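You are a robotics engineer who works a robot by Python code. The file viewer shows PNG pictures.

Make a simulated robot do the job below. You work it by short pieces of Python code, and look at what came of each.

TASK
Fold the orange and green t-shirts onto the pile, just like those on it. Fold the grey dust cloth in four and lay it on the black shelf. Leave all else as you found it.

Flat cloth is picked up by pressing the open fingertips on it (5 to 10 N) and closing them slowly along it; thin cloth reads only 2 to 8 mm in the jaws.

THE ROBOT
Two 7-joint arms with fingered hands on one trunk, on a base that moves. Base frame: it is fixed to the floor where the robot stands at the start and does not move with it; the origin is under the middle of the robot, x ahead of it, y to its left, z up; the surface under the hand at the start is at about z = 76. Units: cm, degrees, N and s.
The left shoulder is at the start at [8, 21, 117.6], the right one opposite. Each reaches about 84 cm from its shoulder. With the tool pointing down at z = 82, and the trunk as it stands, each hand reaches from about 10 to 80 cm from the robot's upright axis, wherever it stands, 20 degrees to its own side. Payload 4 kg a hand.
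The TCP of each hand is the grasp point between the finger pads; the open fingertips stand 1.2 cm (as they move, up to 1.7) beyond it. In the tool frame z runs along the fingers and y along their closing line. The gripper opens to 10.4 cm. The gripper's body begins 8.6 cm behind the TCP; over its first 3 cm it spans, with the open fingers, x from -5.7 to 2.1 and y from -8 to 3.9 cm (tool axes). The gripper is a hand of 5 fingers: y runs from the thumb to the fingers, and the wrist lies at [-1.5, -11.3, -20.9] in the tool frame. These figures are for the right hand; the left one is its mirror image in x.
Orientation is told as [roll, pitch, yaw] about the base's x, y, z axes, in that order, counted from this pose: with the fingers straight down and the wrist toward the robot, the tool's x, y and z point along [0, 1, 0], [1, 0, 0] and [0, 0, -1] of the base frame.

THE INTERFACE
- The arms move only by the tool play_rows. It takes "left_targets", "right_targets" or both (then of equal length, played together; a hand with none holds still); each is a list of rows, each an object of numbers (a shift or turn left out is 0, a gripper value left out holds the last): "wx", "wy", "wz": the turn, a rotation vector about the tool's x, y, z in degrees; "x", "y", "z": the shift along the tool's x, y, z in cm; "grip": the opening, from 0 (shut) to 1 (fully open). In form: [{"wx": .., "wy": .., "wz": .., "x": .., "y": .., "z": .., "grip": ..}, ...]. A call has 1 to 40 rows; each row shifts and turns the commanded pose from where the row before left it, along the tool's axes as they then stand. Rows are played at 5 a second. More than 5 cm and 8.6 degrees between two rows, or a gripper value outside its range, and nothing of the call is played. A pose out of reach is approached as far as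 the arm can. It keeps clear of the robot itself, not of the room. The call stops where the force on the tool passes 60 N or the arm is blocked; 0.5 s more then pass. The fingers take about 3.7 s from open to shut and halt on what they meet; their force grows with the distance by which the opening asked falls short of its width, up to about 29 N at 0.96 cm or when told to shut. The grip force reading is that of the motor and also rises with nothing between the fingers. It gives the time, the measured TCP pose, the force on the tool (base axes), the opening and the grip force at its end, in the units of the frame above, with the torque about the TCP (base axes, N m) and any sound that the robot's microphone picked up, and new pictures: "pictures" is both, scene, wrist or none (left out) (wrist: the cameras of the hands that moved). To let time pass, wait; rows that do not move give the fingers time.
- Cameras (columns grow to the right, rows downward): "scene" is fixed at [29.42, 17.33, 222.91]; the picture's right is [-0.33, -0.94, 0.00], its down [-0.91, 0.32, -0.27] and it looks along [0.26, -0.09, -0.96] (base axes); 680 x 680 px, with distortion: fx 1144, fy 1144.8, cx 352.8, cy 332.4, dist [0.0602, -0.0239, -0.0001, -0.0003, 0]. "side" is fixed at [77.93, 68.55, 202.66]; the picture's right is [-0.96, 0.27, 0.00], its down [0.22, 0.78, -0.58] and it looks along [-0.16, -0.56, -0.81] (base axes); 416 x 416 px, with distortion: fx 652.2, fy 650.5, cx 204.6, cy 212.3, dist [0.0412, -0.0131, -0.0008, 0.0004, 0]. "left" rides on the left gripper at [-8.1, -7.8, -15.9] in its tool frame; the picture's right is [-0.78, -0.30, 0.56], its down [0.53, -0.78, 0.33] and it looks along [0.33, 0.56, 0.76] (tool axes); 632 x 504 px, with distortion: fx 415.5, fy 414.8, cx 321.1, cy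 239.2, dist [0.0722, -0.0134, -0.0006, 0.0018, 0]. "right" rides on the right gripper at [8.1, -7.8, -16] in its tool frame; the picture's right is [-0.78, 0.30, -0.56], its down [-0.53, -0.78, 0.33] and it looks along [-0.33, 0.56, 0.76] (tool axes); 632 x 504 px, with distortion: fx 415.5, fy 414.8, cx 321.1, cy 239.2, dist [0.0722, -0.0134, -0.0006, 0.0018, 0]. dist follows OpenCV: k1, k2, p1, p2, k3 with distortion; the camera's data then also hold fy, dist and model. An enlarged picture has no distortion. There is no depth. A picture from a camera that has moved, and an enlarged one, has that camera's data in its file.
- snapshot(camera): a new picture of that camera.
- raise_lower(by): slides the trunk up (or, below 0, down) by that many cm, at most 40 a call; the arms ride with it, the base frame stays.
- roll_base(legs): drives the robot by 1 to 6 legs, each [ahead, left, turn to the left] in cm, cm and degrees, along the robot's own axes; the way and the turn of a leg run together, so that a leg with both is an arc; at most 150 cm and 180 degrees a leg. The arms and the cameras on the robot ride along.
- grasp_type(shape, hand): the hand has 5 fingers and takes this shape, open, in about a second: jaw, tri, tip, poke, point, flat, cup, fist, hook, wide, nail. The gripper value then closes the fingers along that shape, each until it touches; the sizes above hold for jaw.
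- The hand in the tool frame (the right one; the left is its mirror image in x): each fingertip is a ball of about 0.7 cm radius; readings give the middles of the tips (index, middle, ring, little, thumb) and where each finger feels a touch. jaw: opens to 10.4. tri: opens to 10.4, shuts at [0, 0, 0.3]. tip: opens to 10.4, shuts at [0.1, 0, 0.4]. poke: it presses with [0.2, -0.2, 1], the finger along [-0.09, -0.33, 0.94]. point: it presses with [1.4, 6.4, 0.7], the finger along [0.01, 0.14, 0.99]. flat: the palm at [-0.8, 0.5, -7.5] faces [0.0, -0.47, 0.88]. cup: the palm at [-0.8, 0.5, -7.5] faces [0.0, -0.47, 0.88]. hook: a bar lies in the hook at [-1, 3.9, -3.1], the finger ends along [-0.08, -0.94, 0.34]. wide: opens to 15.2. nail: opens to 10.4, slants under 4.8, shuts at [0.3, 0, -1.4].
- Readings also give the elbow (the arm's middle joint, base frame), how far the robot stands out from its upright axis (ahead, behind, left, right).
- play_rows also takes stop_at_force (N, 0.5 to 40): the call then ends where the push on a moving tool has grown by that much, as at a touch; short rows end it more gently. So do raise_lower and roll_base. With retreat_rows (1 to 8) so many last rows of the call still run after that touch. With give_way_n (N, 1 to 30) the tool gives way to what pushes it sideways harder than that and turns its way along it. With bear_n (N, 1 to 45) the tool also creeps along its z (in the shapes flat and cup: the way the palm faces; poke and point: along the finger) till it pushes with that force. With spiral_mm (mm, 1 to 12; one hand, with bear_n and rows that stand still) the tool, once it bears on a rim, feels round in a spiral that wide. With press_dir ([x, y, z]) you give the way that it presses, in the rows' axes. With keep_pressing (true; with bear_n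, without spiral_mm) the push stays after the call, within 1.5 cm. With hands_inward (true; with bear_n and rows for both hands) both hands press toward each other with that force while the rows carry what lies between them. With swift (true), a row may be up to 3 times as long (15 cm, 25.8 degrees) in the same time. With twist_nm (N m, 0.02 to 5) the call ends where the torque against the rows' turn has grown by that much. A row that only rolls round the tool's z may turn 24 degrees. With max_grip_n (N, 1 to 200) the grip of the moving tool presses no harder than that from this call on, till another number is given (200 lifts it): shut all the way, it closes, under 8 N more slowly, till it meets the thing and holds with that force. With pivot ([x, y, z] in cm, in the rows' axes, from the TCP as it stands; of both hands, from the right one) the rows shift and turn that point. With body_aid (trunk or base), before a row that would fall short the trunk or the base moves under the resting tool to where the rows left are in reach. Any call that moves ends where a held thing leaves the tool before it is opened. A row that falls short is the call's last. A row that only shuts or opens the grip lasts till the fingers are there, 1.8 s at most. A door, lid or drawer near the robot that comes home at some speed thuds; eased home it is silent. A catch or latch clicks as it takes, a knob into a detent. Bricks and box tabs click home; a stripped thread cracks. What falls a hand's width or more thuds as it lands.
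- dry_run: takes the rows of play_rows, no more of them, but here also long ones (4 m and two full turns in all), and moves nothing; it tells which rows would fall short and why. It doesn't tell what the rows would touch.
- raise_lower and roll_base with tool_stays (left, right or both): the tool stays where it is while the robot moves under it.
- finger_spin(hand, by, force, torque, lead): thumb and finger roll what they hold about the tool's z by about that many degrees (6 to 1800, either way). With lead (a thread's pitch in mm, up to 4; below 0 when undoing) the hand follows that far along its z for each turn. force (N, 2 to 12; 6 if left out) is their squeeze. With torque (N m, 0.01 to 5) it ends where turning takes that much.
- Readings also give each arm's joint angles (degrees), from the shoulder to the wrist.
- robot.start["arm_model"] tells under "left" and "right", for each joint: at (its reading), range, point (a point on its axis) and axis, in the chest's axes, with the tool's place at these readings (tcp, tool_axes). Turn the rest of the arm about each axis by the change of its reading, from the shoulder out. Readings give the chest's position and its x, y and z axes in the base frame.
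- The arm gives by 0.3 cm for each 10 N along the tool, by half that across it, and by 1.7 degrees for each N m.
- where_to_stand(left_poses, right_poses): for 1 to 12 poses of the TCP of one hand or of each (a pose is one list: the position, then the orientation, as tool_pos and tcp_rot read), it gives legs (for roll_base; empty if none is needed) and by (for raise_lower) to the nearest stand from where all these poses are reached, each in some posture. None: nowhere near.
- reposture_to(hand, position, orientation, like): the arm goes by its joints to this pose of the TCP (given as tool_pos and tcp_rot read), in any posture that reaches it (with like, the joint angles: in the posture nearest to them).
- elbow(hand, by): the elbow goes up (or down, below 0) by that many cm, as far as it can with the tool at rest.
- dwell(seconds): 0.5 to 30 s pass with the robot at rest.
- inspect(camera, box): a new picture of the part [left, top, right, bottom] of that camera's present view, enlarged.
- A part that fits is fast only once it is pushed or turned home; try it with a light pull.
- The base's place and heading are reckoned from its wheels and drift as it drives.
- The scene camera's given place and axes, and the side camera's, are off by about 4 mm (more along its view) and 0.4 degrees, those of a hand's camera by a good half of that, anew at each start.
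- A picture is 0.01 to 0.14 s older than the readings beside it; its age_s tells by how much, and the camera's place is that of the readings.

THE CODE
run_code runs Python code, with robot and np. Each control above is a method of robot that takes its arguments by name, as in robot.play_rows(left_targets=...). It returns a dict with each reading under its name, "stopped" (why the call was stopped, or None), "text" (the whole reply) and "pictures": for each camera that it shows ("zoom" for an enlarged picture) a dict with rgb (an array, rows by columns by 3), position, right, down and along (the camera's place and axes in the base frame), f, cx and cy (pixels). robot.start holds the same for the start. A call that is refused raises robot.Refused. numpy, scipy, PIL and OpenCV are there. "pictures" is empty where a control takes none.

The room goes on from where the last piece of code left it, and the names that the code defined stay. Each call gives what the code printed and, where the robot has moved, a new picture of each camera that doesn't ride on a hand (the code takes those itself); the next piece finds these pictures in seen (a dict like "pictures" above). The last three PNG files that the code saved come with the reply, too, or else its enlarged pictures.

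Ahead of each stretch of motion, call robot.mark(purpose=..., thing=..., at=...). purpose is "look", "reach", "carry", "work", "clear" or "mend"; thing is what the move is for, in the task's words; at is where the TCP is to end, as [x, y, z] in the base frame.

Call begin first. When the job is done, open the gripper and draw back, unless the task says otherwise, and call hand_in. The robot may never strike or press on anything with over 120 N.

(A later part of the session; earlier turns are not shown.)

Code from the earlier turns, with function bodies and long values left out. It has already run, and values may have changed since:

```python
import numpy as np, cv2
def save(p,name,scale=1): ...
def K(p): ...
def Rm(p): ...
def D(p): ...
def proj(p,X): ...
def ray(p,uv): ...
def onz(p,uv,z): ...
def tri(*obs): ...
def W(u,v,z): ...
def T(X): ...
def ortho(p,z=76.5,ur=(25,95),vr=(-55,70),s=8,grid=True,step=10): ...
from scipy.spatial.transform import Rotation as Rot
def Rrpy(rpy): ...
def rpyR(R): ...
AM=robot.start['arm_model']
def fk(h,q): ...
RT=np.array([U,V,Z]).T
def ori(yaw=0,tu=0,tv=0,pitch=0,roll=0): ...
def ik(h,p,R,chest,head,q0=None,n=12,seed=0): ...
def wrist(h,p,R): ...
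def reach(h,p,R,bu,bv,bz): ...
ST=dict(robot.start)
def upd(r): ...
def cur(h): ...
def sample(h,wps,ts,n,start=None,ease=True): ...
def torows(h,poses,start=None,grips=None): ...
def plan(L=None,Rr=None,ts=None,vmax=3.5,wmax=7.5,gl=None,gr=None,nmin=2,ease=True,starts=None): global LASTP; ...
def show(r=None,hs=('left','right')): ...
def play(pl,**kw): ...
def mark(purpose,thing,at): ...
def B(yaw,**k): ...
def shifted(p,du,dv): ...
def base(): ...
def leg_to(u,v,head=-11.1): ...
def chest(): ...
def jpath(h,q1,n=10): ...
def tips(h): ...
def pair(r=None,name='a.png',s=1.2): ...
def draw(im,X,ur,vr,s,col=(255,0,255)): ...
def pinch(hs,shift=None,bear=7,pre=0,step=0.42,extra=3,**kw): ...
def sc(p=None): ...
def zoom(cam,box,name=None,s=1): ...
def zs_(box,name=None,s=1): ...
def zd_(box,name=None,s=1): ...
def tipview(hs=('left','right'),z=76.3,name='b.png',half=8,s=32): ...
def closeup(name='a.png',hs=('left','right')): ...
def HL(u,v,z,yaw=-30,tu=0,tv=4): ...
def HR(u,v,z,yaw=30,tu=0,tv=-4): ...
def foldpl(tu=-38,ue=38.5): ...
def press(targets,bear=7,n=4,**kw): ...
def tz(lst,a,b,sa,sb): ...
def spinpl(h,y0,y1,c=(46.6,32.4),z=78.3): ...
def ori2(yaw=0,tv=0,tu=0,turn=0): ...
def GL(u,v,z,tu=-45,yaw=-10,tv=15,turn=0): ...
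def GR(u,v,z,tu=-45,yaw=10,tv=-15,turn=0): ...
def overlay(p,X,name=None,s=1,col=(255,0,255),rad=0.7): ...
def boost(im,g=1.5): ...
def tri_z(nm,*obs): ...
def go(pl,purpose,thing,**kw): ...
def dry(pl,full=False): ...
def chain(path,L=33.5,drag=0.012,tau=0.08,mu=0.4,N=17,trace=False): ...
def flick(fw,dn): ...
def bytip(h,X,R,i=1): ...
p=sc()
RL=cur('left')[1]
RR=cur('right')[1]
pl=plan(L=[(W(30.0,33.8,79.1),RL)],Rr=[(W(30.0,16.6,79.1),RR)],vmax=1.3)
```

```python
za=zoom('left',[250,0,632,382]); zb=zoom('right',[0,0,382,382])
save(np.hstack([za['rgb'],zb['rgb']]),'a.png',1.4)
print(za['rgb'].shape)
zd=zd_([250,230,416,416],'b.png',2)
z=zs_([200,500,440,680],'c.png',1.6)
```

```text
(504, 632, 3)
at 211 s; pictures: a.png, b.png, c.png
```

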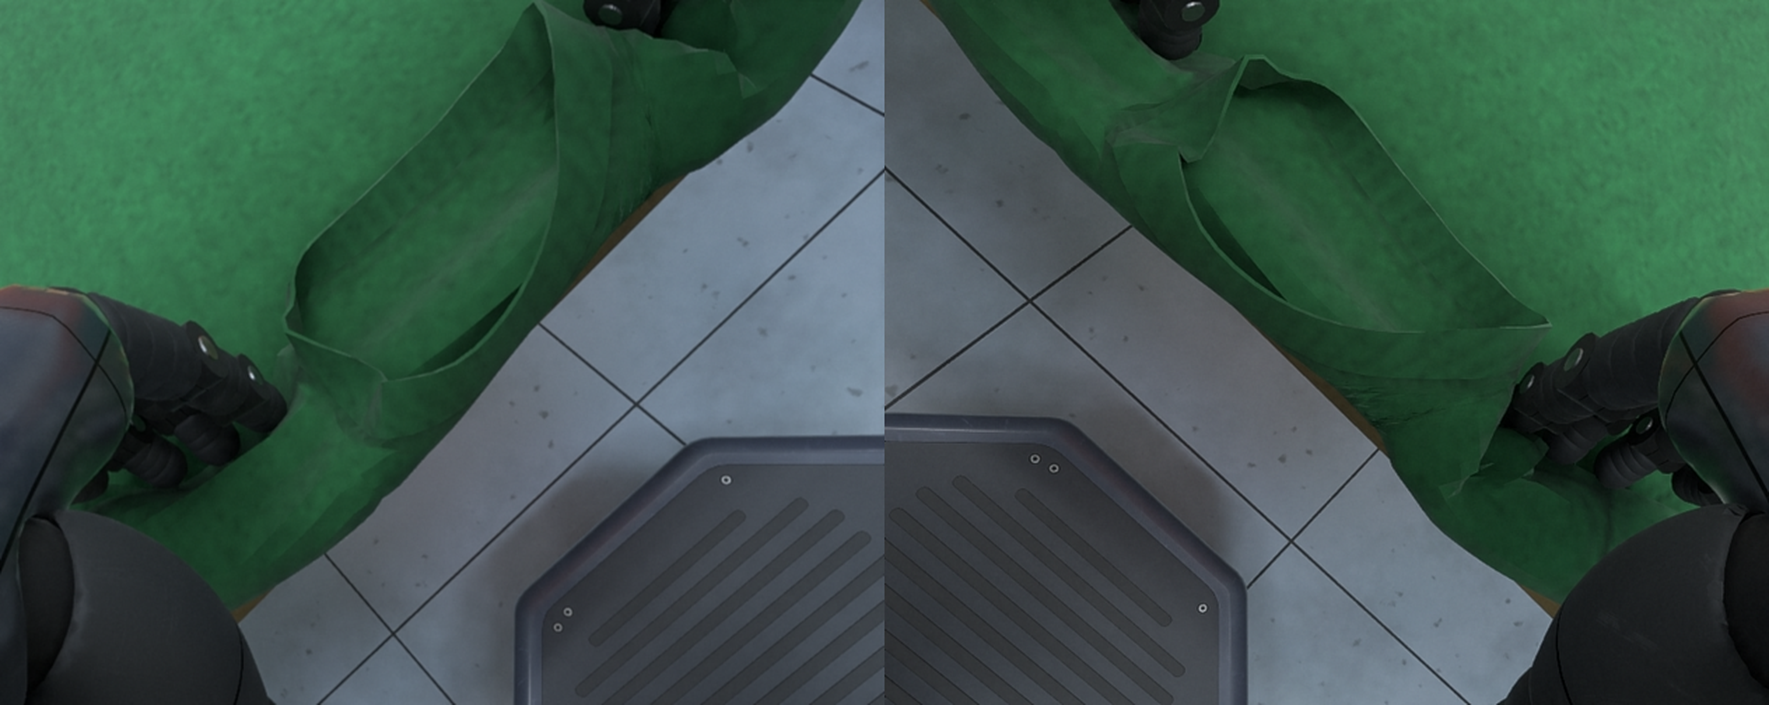

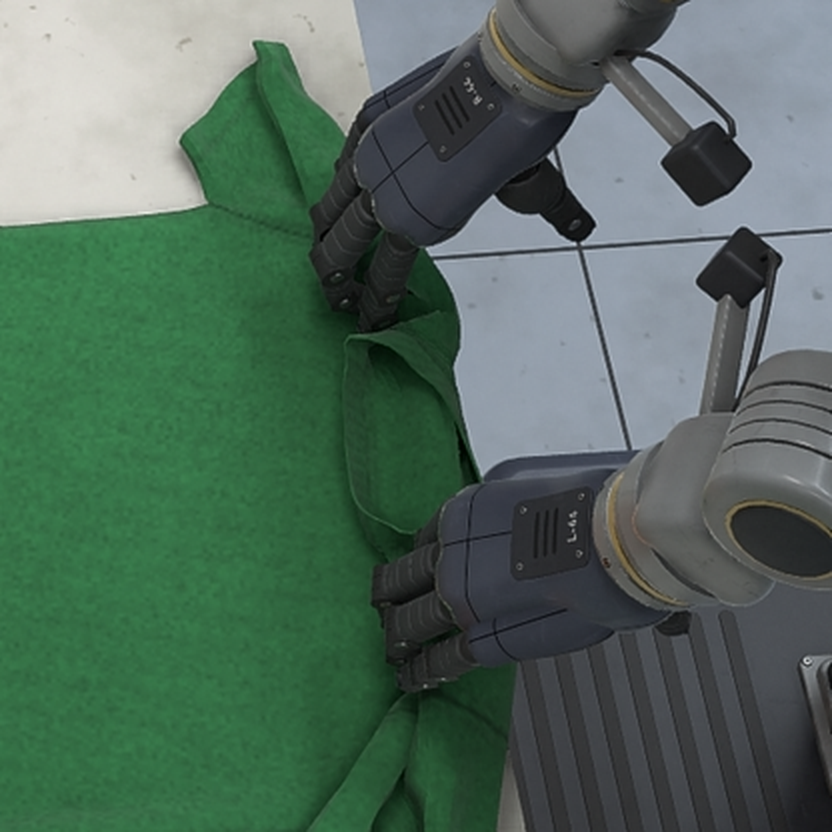

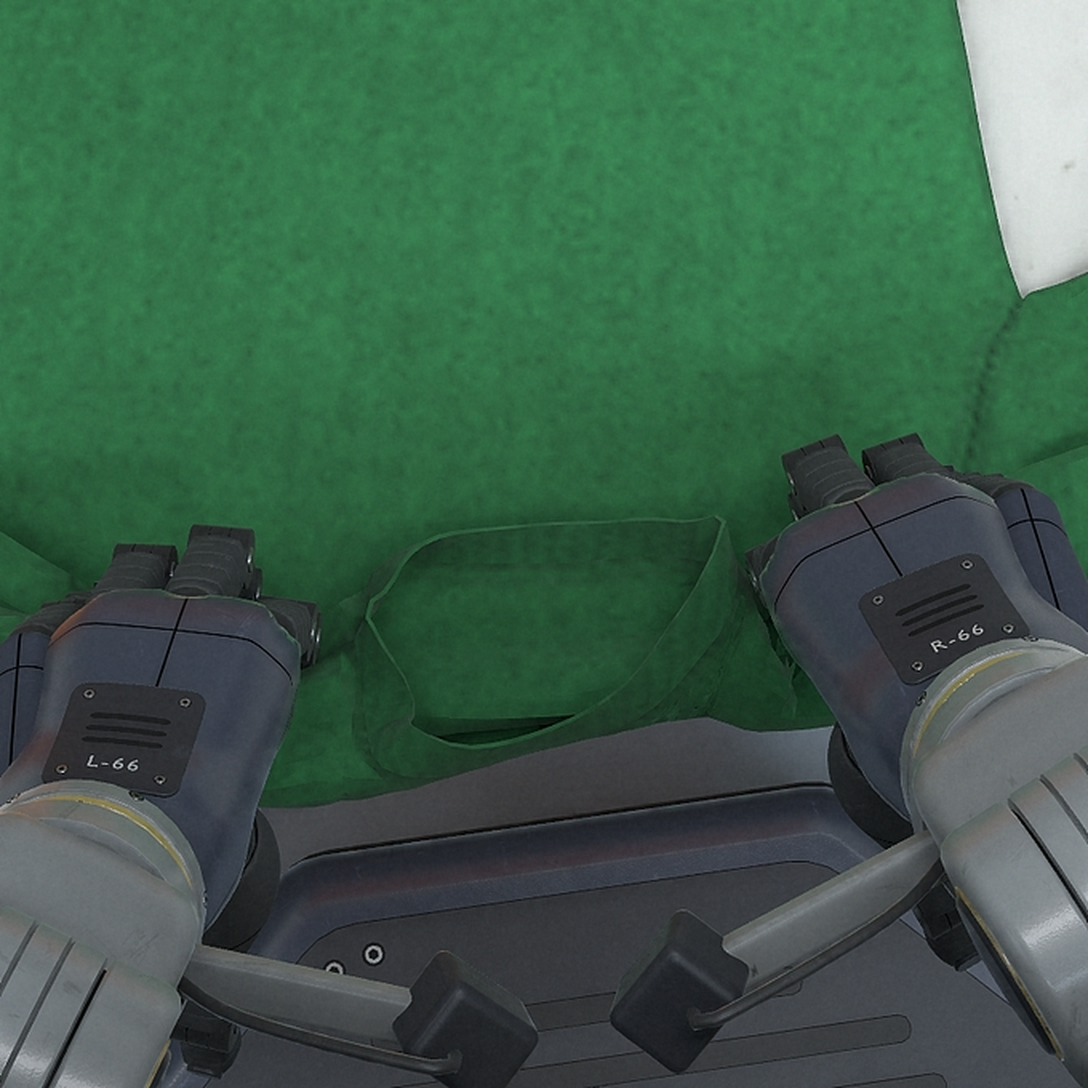

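```python
tz([('Rtip',(534,3),(665,325)),('Ltip',(286,330),(362,57)),('crease',(385,380),(301,160)),('backL',(303,252),(440,85)),('Rsh',(730,52),(565,497)),('Lneck',(378,428),(226,133)),('dark end',(523,283),(402,298))],za,zb,1.4,1.4)
p=sc(); save(ortho(p,77,(24,72),(-4,56),14,step=5),'a.png')
```

```text
Rtip [35.74 19.94 79.93] [0.26, 0.26]
Ltip [34.76 29.41 79.66] [0.26, 0.26]
crease [32.11 28.58 79.06] [0.24, 0.24]
backL [35.52 27.73 80.23] [0.2, 0.2]
Rsh [30.9  18.97 80.15] [0.15, 0.15]
Lneck [30.87 29.4  80.35] [0.2, 0.2]
dark end [31.34 24.81 79.28] [0.31, 0.31]
at 211 s; pictures: a.png
```

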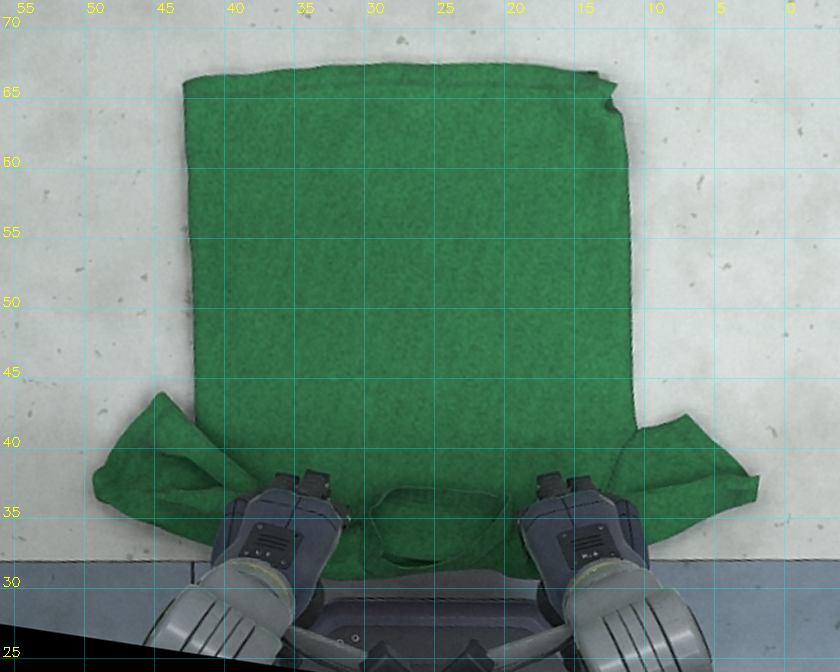

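```python
pl=plan(Rr=[(W(25.0,16.6,79.1),RR)],vmax=0.9,gr={0:0.85,0.2:0.75,0.4:0.65,0.6:0.55,0.8:0.45})
r=dry(pl)
if 'every row' in r['text']:
    mark('work','green t-shirt',W(30,33.8,78.7))
    r=upd(robot.play_rows(left_targets=[{}]*5,bear_n=4,keep_pressing=True,press_dir=list(map(float,cur('left')[1].T@np.array([0,0,-1.]))))); show(r,['left']); print(r['text'][:300])
    print(T(tips('left')))
    r=go(pl,'work','green t-shirt')
    a,b=pair()
    z=zs_([80,380,520,680],'b.png',1.3)
    print(T(tips('left')),T(tips('right')))
```

```text
7 rows: every row is in reach
stopped: None t 212.2
left uvz [30.03 33.82 78.73] y [ 0.94 -0.24 -0.24] z [-0.25 -0.01 -0.97] F [-0.4, 0.9, 3.5] w 9.11 gf 0.0 elb [ 2. 54. 91.] q [-27. -24.  -9. 131.  -8. -84.  21.]
time_s: 212.2
left_tool_pos: [35.98, 27.41, 78.73]
left_tcp_rot: [-4.0, 13.8, -25.7]
left_contact_force: [-0.4, 0.9, 3.5]
left_mean force: [0.08, 0.69, 1.48]
left_still pressing with: 4
left_torque: [-0.35, -0.15, -0.04]
left_grip_width: 9.11
left_finger_force: 0.0
left_shape: jaw
left_fingertips: [
[[34.84 31.89 77.05]
 [35.16 33.69 77.07]
 [35.88 35.19 77.21]
 [36.44 36.82 78.8 ]
 [24.9  35.17 79.75]]
7 rows: every row is in reach
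stopped: None t 214.1
right uvz [24.98 16.58 79.05] y [ 0.94  0.24 -0.25] z [-0.26  0.   -0.97] F [-1.6, 1.6, 0.4] w 4.73 gf 0.1 elb [-6. -1. 96.] q [-17. -40. -17. 137. -13. -75.  16.]
[[34.81 31.9  77.07]
 [35.26 33.64 76.95]
 [35.85 35.2  77.24]
 [36.4  36.83 78.83]
 [24.86 35.19 79.76]] [[27.57 17.92 77.93]
 [28.06 16.29 77.85]
 [28.37 14.64 78.04]
 [29.27 13.14 79.14]
 [21.89 15.84 79.54]]
at 214 s; pictures: scene, side, a.png, b.png
```

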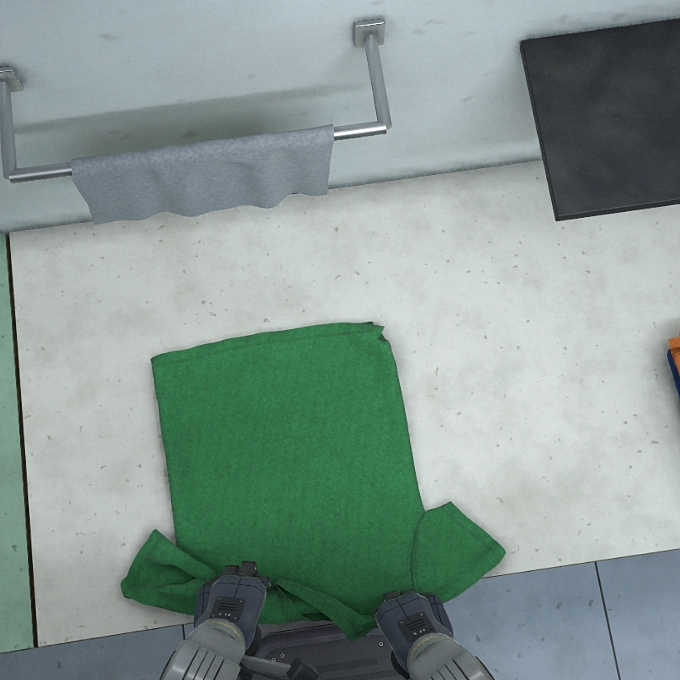

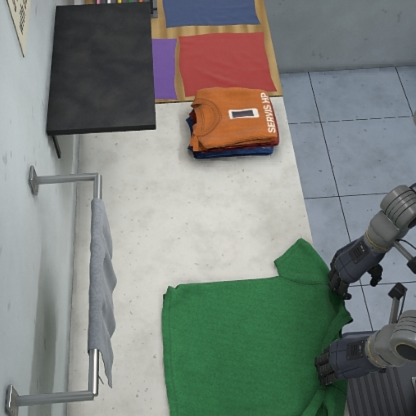

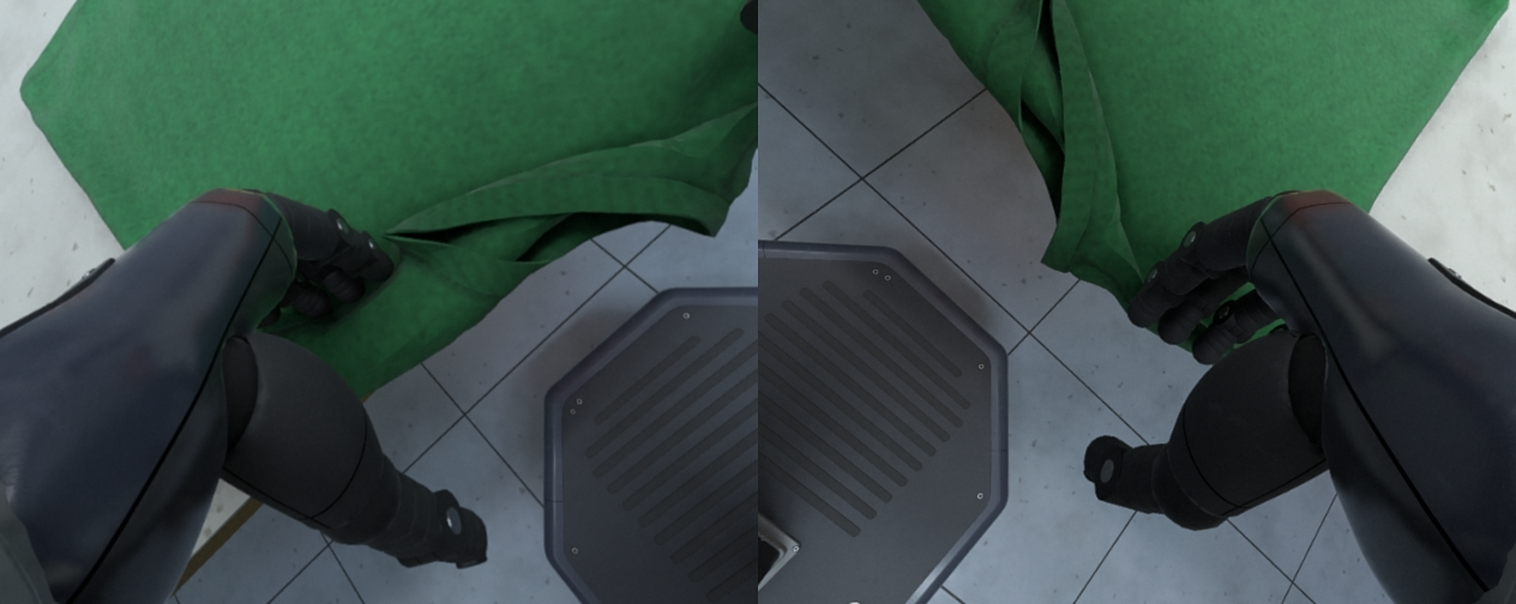

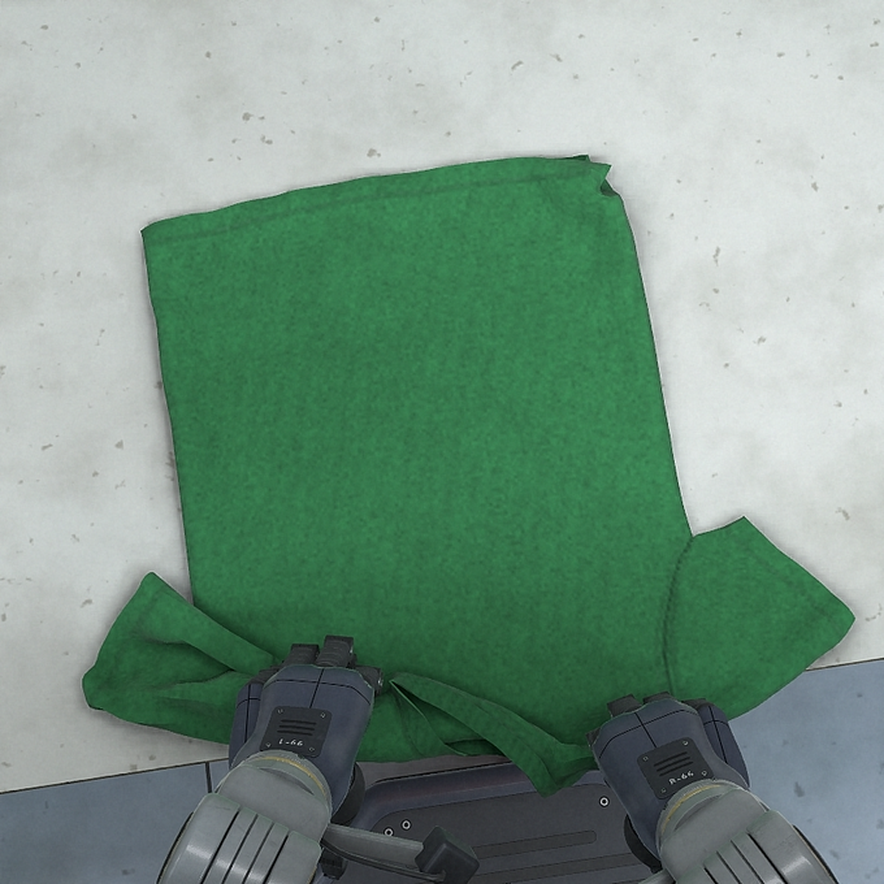

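```python
pl=plan(Rr=[(W(30.0,16.4,79.8),RR),(W(35.0,16.2,78.7),RR)],vmax=2.5)
r=go(pl,'reach','green t-shirt')
mark('work','green t-shirt',W(35,16.2,78.1))
r=upd(robot.play_rows(right_targets=[{}]*5,bear_n=4,keep_pressing=True,press_dir=list(map(float,cur('right')[1].T@np.array([0,0,-1.]))))); show(r,['right']); print(T(tips('right')))
pl=plan(L=[(W(29.0,33.8,79.0),RL),(W(25.0,34.0,78.8),RL)],vmax=0.9,gl={0:0.85,0.2:0.75,0.4:0.65,0.6:0.55,0.8:0.45})
r=go(pl,'work','green t-shirt')
a,b=pair()
z=zs_([80,380,520,680],'b.png',1.3)
print(T(tips('left')),T(tips('right')))
```

```text
5 rows: every row is in reach
stopped: None t 215.6
right uvz [35.03 16.14 78.73] y [ 0.94  0.24 -0.25] z [-0.26 -0.   -0.97] F [-2.3, 1.2, 0.3] w 4.61 gf 0.0 elb [ 4.  3. 89.] q [-11. -16. -10. 126.  -2. -88.   7.]
stopped: None t 217.0
right uvz [35.09 16.17 78.23] y [ 0.94  0.24 -0.25] z [-0.25 -0.   -0.97] F [-2.6, 0.9, 1.4] w 4.59 gf 0.0 elb [ 4.  3. 89.] q [-11. -16. -10. 125.  -2. -86.   7.]
[[37.76 17.53 77.18]
 [38.05 15.82 77.05]
 [38.6  14.09 77.15]
 [39.54 12.71 78.31]
 [32.01 15.45 78.71]]
7 rows: every row is in reach
stopped: None t 218.9
left uvz [24.91 34.04 78.69] y [ 0.94 -0.24 -0.25] z [-0.26  0.   -0.97] F [0.4, 0.1, -0.3] w 4.73 gf 8.6 elb [-2. 57. 94.] q [-30. -35. -15. 135. -16. -79.  28.]
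[[27.5  32.72 77.53]
 [28.17 34.37 77.47]
 [28.45 36.02 77.7 ]
 [29.37 37.36 78.78]
 [22.13 34.78 79.13]] [[37.74 17.46 76.94]
 [38.07 15.82 76.9 ]
 [38.61 14.09 77.  ]
 [39.55 12.7  78.16]
 [32.02 15.45 78.54]]
at 219 s; pictures: scene, side, a.png, b.png
```

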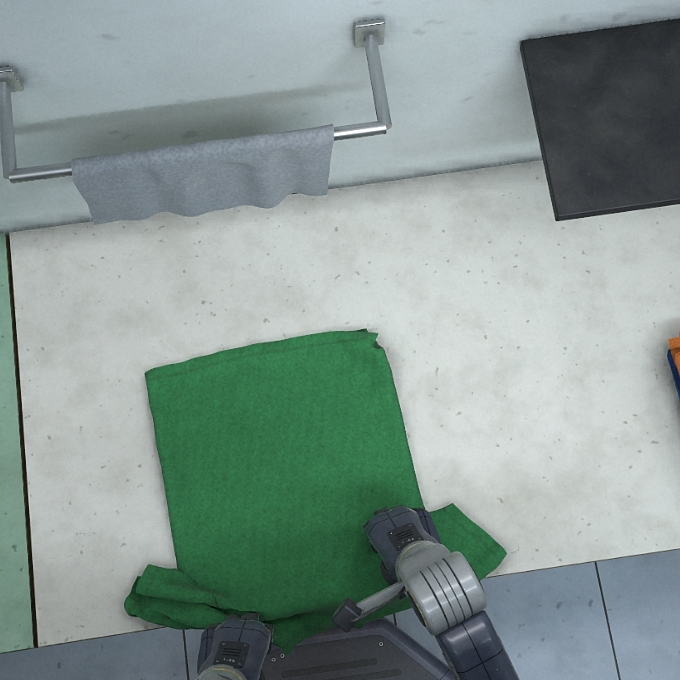

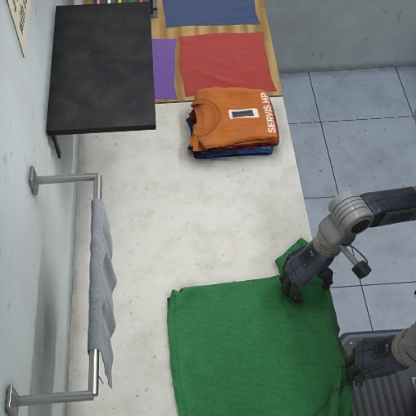

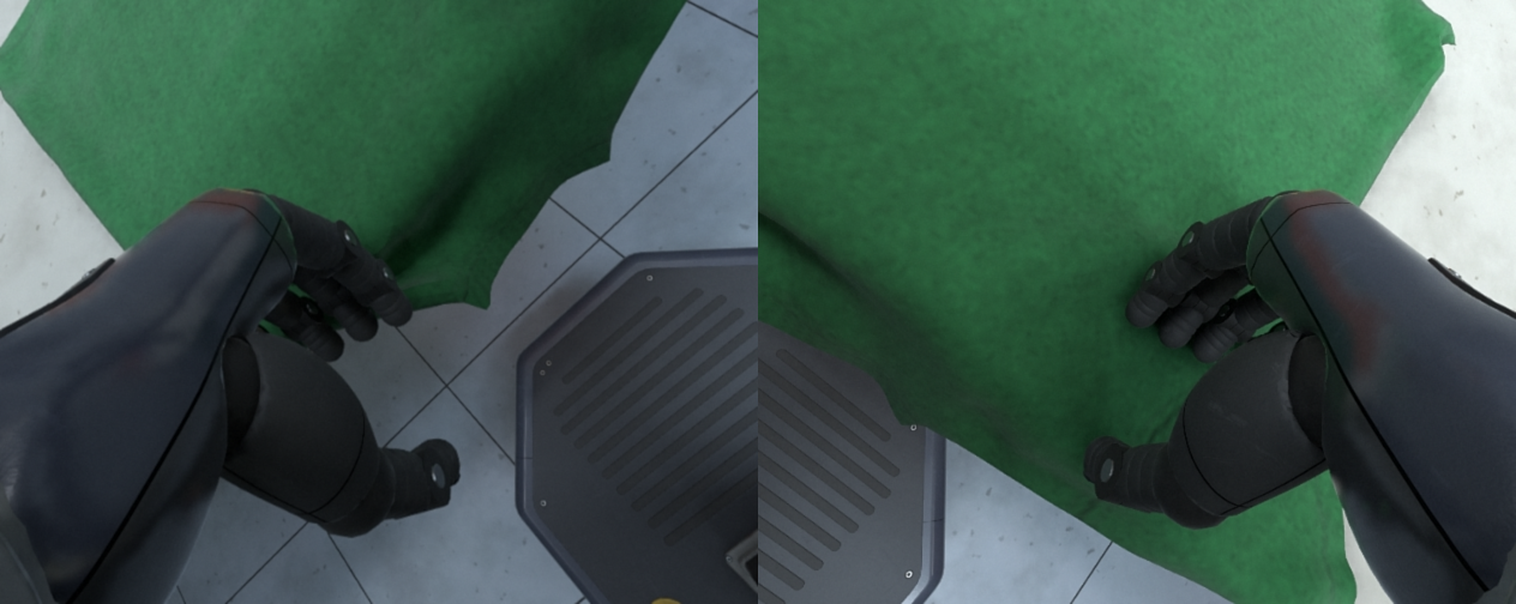

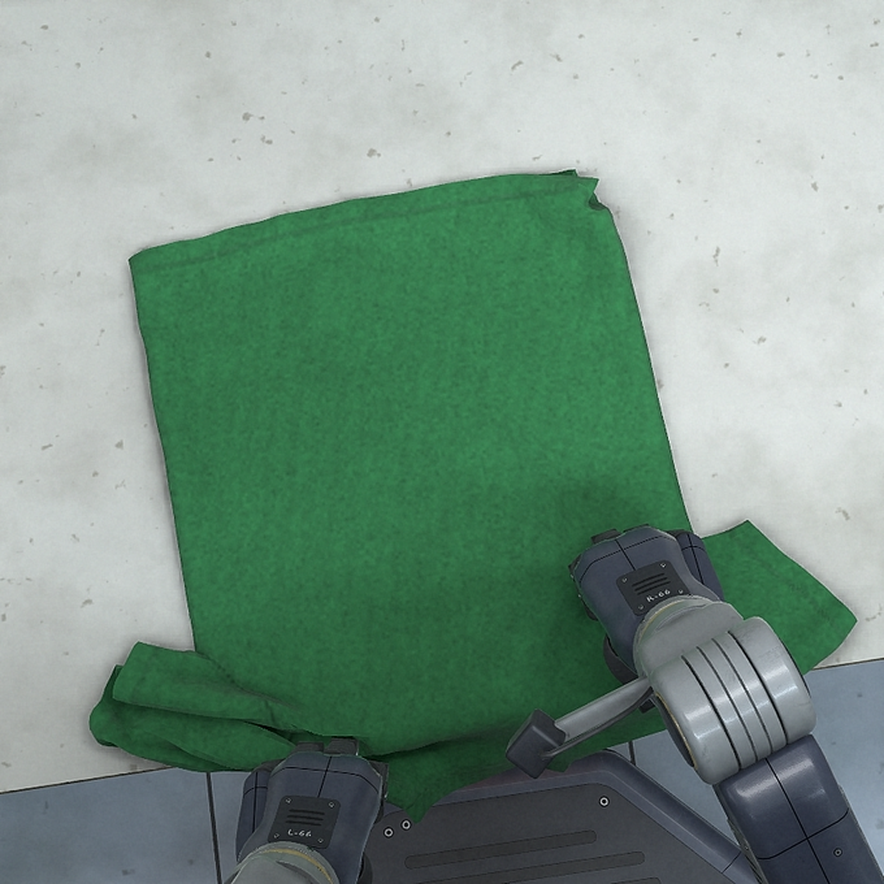

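```python
z=zs_([110,530,310,680],'a.png',1.7)
za=zoom('left',[150,100,500,380],'b.png',1.8)
zb=zoom('right',[0,100,300,400],'c.png',1.6)
```

```text
at 219 s; pictures: a.png, b.png, c.png
```

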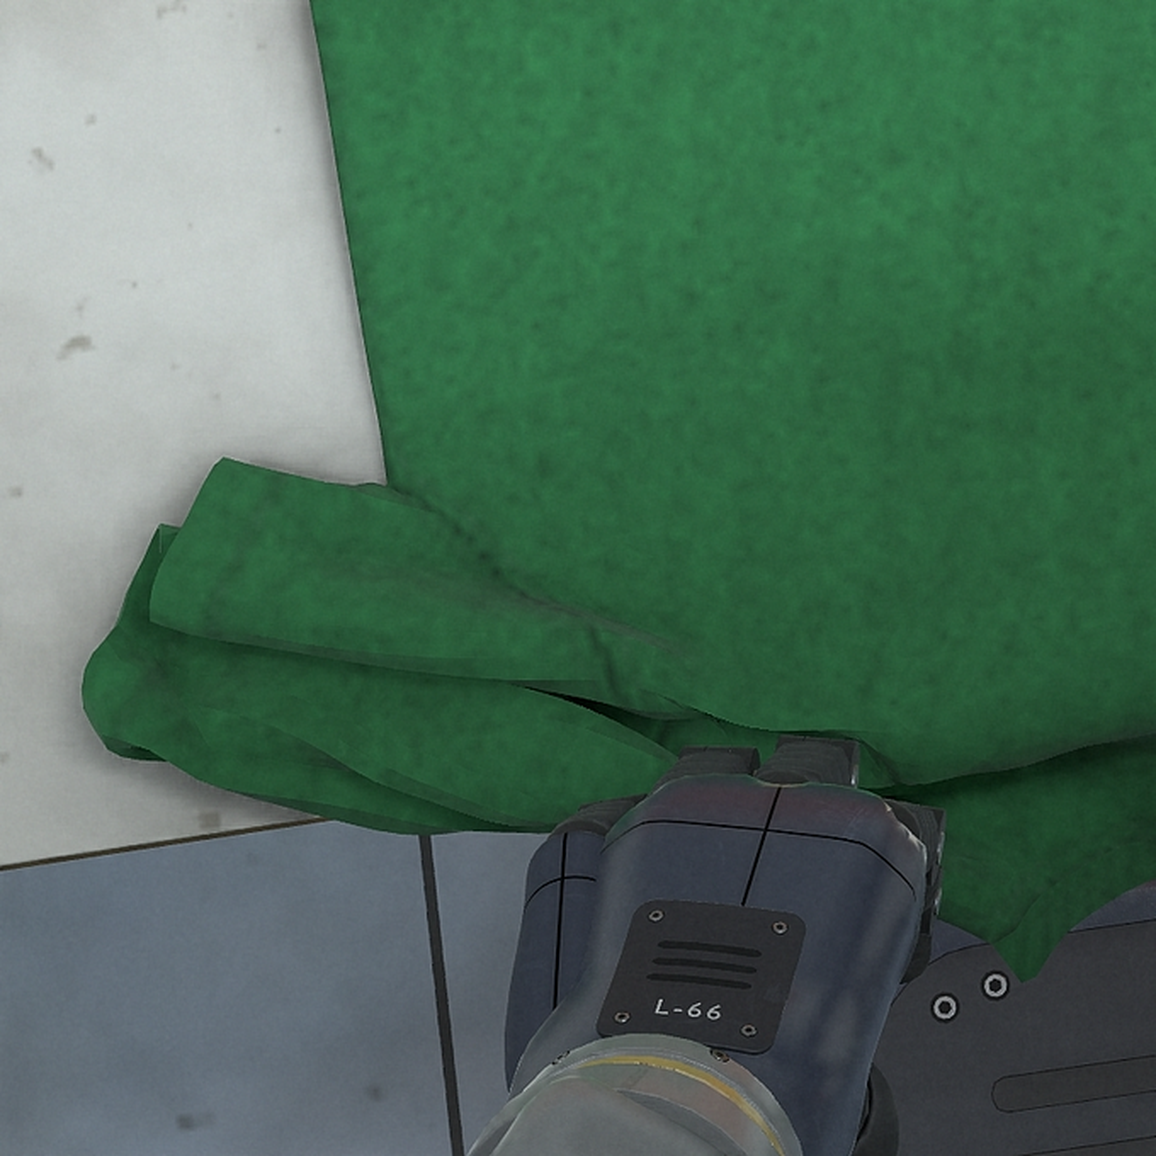

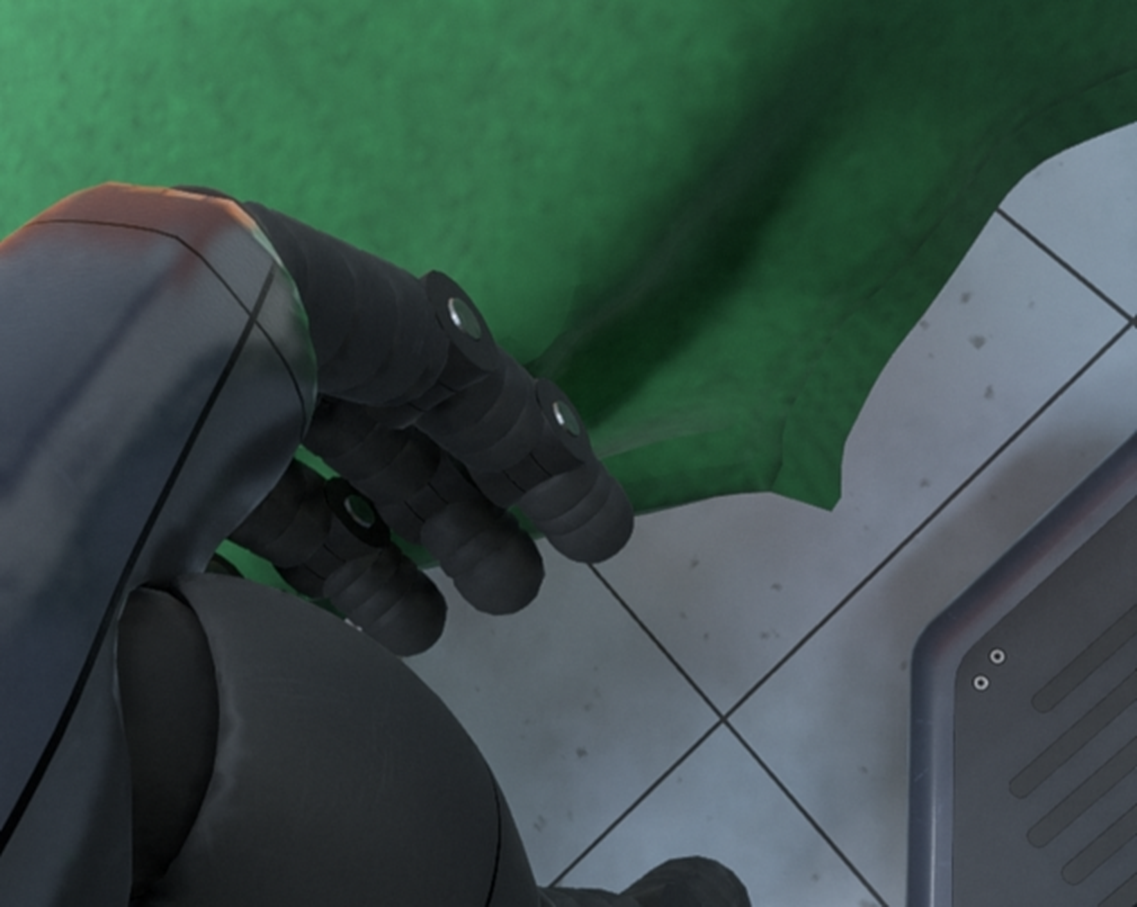

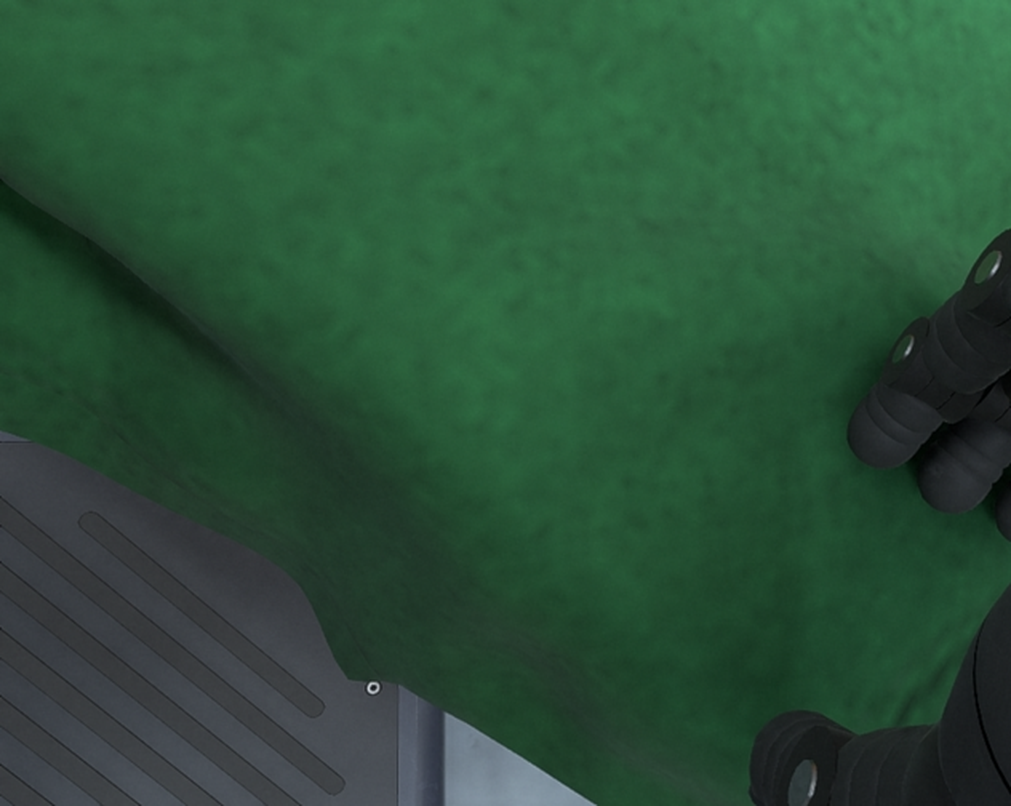

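```python
p=zs_([100,300,520,680]); save(ortho(p,76.6,(24,72),(-4,56),16,step=5),'a.png')
z=zs_([110,530,310,680]); save(ortho(z,77.2,(28,46),(34,54),45,step=2),'b.png')
import inspect
```

```text
at 219 s; pictures: a.png, b.png
```

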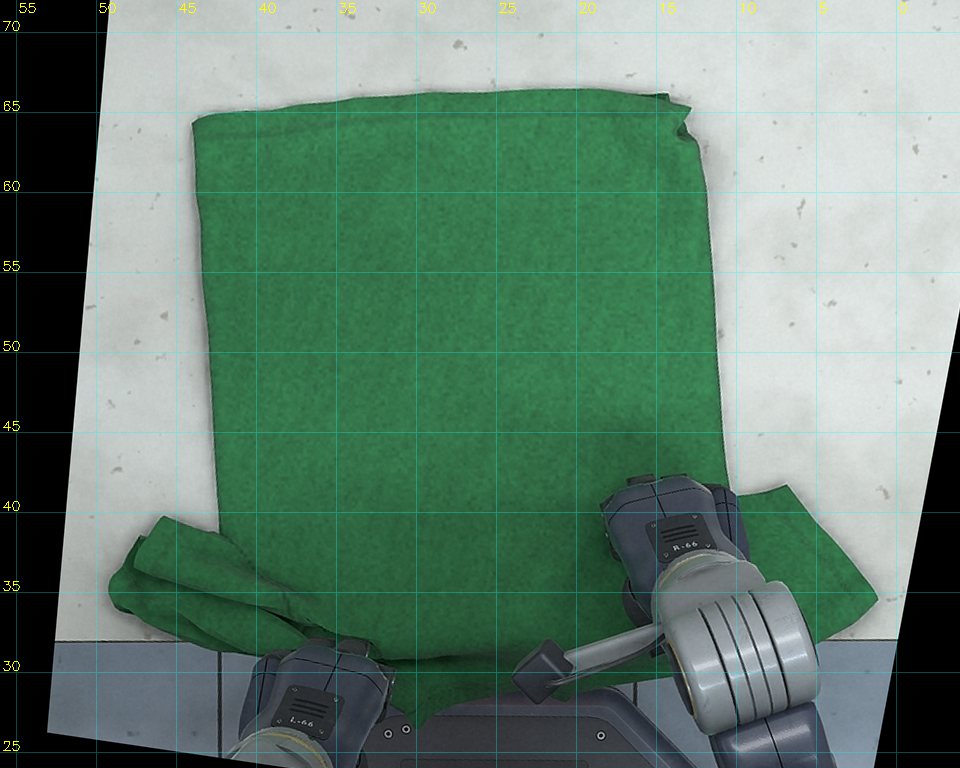

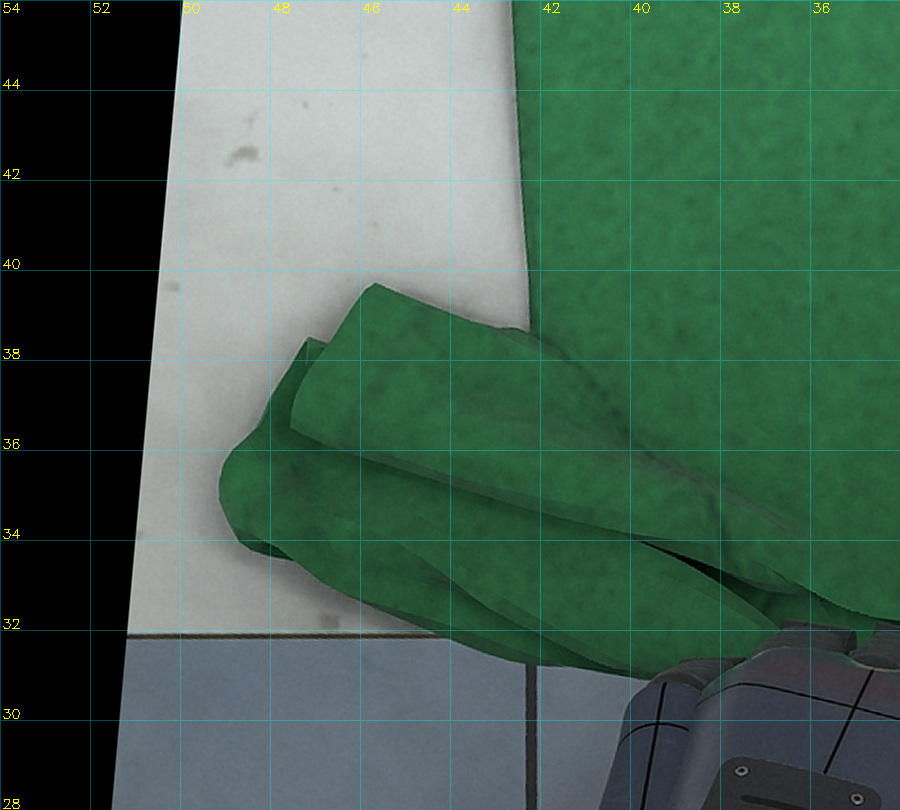

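```python
c,Rc=chest(); b,hd=base(); print(T(c),T(b),hd)
print(AM['right']['range'])
def chk(h,u,v,z,R,db=(0,0),q0=None,dz=0):
    cc=c+W(db[0],db[1],dz)-W(0,0,0)
    o=ik(h,W(u,v,z),R,cc,hd,q0=q0 if q0 is not None else ST[h+'_joint angles'],n=1)
    wr=T(W(u,v,z)+R@np.array([-1.5 if h=='right' else 1.5,-11.3,-20.9]))
    sh=T(cc)+np.array([8,21 if h=='left' else -21,0])
    print(h,(u,v,z),'err',o[0][0],o[0][1],'elb',o[0][2],'wrist',wr.round(0),'d',round(np.linalg.norm(wr-sh),1))
for yaw,tu in ((90,-15),(70,-12),(60,-10)):
    print(yaw,tu)
    chk('right',63,28,77.3,ori(yaw,tu=tu)); chk('right',70,28,77.3,ori(yaw,tu=tu)); chk('right',70.3,42,77.3,ori(yaw,tu=tu)); chk('right',70.3,28.5,78.8,ori(yaw,tu=tu,tv=-36))
chk('left',35,47.5,77.3,ori(-90)); chk('left',41,51,77.3,ori(-90)); chk('left',41,35,88,ori(-90,tv=-30)); chk('left',41,20,80.4,ori(-90,tv=-54));chk('left',41,20,80.4,ori(-70,tv=-50))
print(np.linalg.norm(np.array(AM['right']['point'][1])-np.array(AM['right']['point'][3])),np.linalg.norm(np.array(AM['right']['point'][5])-np.array(AM['right']['point'][3])))
```

```text
[  5.91  26.27 117.67] [ 5.58 26.21  0.  ] -11.3
[[-107.0, 107.0], [-66.0, 124.0], [-147.0, 147.0], [2.0, 147.0], [-164.0, 164.0], [-115.0, 115.0], [-172.0, 172.0]]
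90 -15
right (63, 28, 77.3) err 0.0 [-10.  39.  -8.  56.  38. -73. -82.] elb [31.  8. 93.] wrist [59. 17. 98.] d 50.6
right (70, 28, 77.3) err 0.01 [-13.  56.   2.  28.  35. -66. -93.] elb [37. 10. 99.] wrist [66. 17. 98.] d 56.9
right (70.3, 42, 77.3) err 1.76 [-27.  69.  12.   3.  25. -47. -89.] elb [ 38.  18. 105.] wrist [66. 31. 98.] d 61.5
right (70.3, 28.5, 78.8) err 1.19 [  -3.   60.   34.    3.   47.  -73. -129.] elb [ 39.   8. 102.] wrist [68.  7. 89.] d 61.0
70 -12
right (63, 28, 77.3) err 0.0 [-10.  33.  -9.  64.  33. -64. -60.] elb [28.  7. 92.] wrist [56. 17. 97.] d 48.4
right (70, 28, 77.3) err 0.0 [-12.  48.  -3.  40.  35. -59. -70.] elb [34.  9. 96.] wrist [63. 17. 97.] d 54.7
right (70.3, 42, 77.3) err 0.02 [-28.  68.  10.   4.  23. -38. -67.] elb [ 37.  18. 105.] wrist [64. 31. 97.] d 59.5
right (70.3, 28.5, 78.8) err 0.01 [  -7.   53.   31.   15.   56.  -68. -108.] elb [36.  9. 98.] wrist [65.  7. 88.] d 58.6
60 -10
right (63, 28, 77.3) err 0.0 [-10.  32. -10.  67.  29. -61. -48.] elb [27.  7. 91.] wrist [55. 17. 97.] d 47.6
right (70, 28, 77.3) err 0.0 [-12.  46.  -5.  44.  31. -56. -56.] elb [33.  9. 95.] wrist [62. 17. 97.] d 53.8
right (70.3, 42, 77.3) err 0.01 [-29.  63.   1.  13.  23. -38. -49.] elb [ 36.  18. 102.] wrist [62. 31. 97.] d 58.8
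right (70.3, 28.5, 78.8) err 0.01 [-10.  48.  27.  25.  60. -64. -94.] elb [34. 10. 96.] wrist [63.  8. 89.] d 57.3
left (35, 47.5, 77.3) err 0.0 [-74. -33.  75. 107.  69. -92. -81.] elb [ 7. 63. 93.] wrist [36. 59. 98.] d 32.0
left (41, 51, 77.3) err 0.0 [-94. -46.  86.  94.  82. -84. -82.] elb [13. 69. 97.] wrist [42. 62. 98.] d 37.7
left (41, 35, 88) err 0.0 [  24.   44.  -65.  108.   50. -114.  -28.] elb [31. 57. 96.] wrist [ 42.  34. 112.] d 31.9
left (41, 20, 80.4) err 0.0 [ -34.   45.  -37.   60.   18. -114.  -26.] elb [31. 37. 96.] wrist [ 42.  10. 102.] d 49.8
left (41, 20, 80.4) err 0.0 [ -42.   36.  -22.   71.   -5. -112.  -18.] elb [26. 37. 93.] wrist [ 39.  11. 102.] d 46.3
30.061151009234493 30.0700615230498
at 219 s; pictures: none, as the robot has not moved
```

```python
def fo(R,ang): return RT@Rot.from_euler('x',ang,degrees=True).as_matrix()@RT.T@R
RLh=ori(-78,roll=0,tu=0); 
for ro in (12,-12):
    R=ori(-78,roll=ro); print(ro,(RT.T@R[:,2]).round(2))
RLh=ori(-78,roll=12) if (RT.T@ori(-78,roll=12)[:,2])[0]>0 else ori(-78,roll=-12)
RRs=ori(50); RRn=ori(90)
def seq(L=None,Rr=None):
    out={}
    if L is not None: out['left_targets']=torows('left',L)
    if Rr is not None: out['right_targets']=torows('right',Rr)
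    r=robot.dry_run(**out); print(' | '.join(l for l in r['text'].split('\n') if 'fingertips' not in l)); return r
Ls=[(W(40,38,85),ori(-40)),(W(63,41.3,78.4),RLh),(W(70.5,39,77.3),RLh),(W(70.5,39,77.3),RLh),(W(70.5,39,77.3),RLh),(W(70.5,36,81.5),fo(RLh,25)),(W(70.5,31.5,78.8),fo(RLh,50)),(W(70.5,24,79),fo(RLh,0))]
Rs=[(W(48,16,82),ori(30)),(W(60.8,16,78.4),RRs),(W(66.8,15,77.3),RRs),(W(50,32,84),ori(70)),(W(41,50,77.3),RRn),(W(41,35,88),fo(RRn,22)),(W(41,20,80.4),fo(RRn,42)),(W(41,13,79),RRn)]
r=seq(Ls,Rs)
```

```text
12 [ 0.2   0.04 -0.98]
-12 [-0.2  -0.04 -0.98]
right hand would fall short: row 5 (row 5: the arm would meet the other arm; short by 2.1 cm and 2.0 degrees; another posture of the arm reaches the last pose; with body_aid the robot looks for a place from which the rows are in reach)
at 219 s; pictures: scene, side
```

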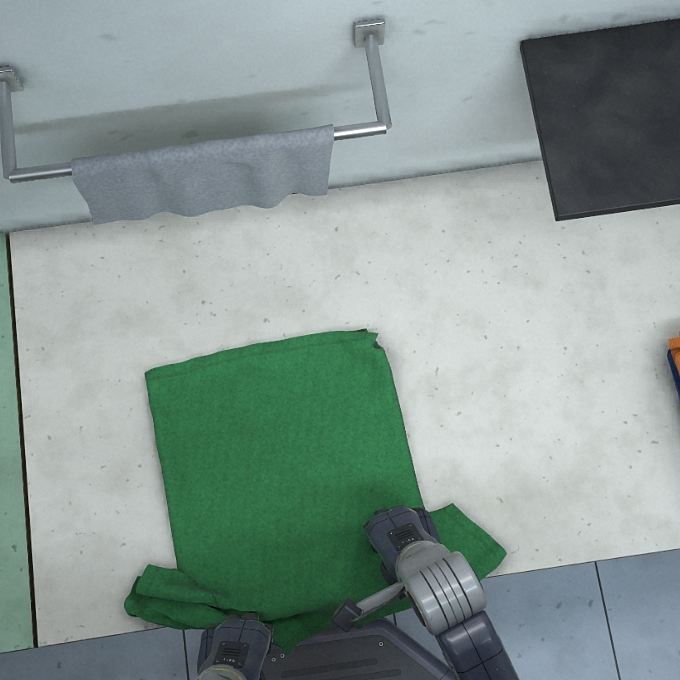

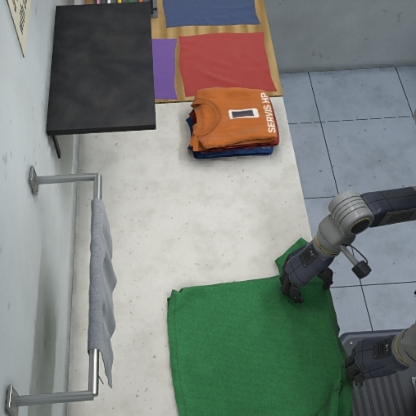

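```python
RLh=ori(-78,roll=10)
pl=plan(L=[(W(28,35,83),ori(-20,tu=12)),(W(46,39.5,85),ori(-50,tu=2)),(W(60,41.3,81.5),RLh),(W(62.9,41.35,78.4),RLh)],
        Rr=[(W(36.5,16.2,81),ori(17,tu=12)),(W(48,16,83),ori(34,tu=5)),(W(58.5,16,80.8),RRs),(W(60.6,16,78.4),RRs)],gl={0.3:0.28},gr={0.3:0.6},vmax=4,wmax=8)
r=go(pl,'reach','green t-shirt')
tipview(); pair()
print(T(tips('left')),T(tips('right')))
```

```text
15 rows: every row is in reach
stopped: None t 223.0
left uvz [62.91 41.38 78.22] y [ 0.21 -0.98  0.  ] z [ 0.16  0.04 -0.99] F [-0.6, 0.6, -1.4] w 2.84 gf 0.0 elb [30. 46. 92.] q [ -3.  35.  16.  66.  28. -90. -89.]
right uvz [60.58 15.97 78.15] y [ 0.64  0.76 -0.  ] z [-0.  0. -1.] F [-0.4, 0.7, -0.5] w 6.23 gf 0.1 elb [26.  5. 90.] q [ -1.  27.  -1.  77.  28. -79. -47.]
[[62.87 39.24 77.68]
 [64.52 39.57 78.02]
 [66.01 39.81 78.63]
 [67.4  39.78 80.16]
 [62.53 43.66 78.  ]] [[62.51 19.2  77.74]
 [63.84 18.22 77.68]
 [65.15 17.06 78.04]
 [66.48 16.35 79.35]
 [58.08 12.95 77.89]]
at 223 s; pictures: scene, side, b.png, a.png
```

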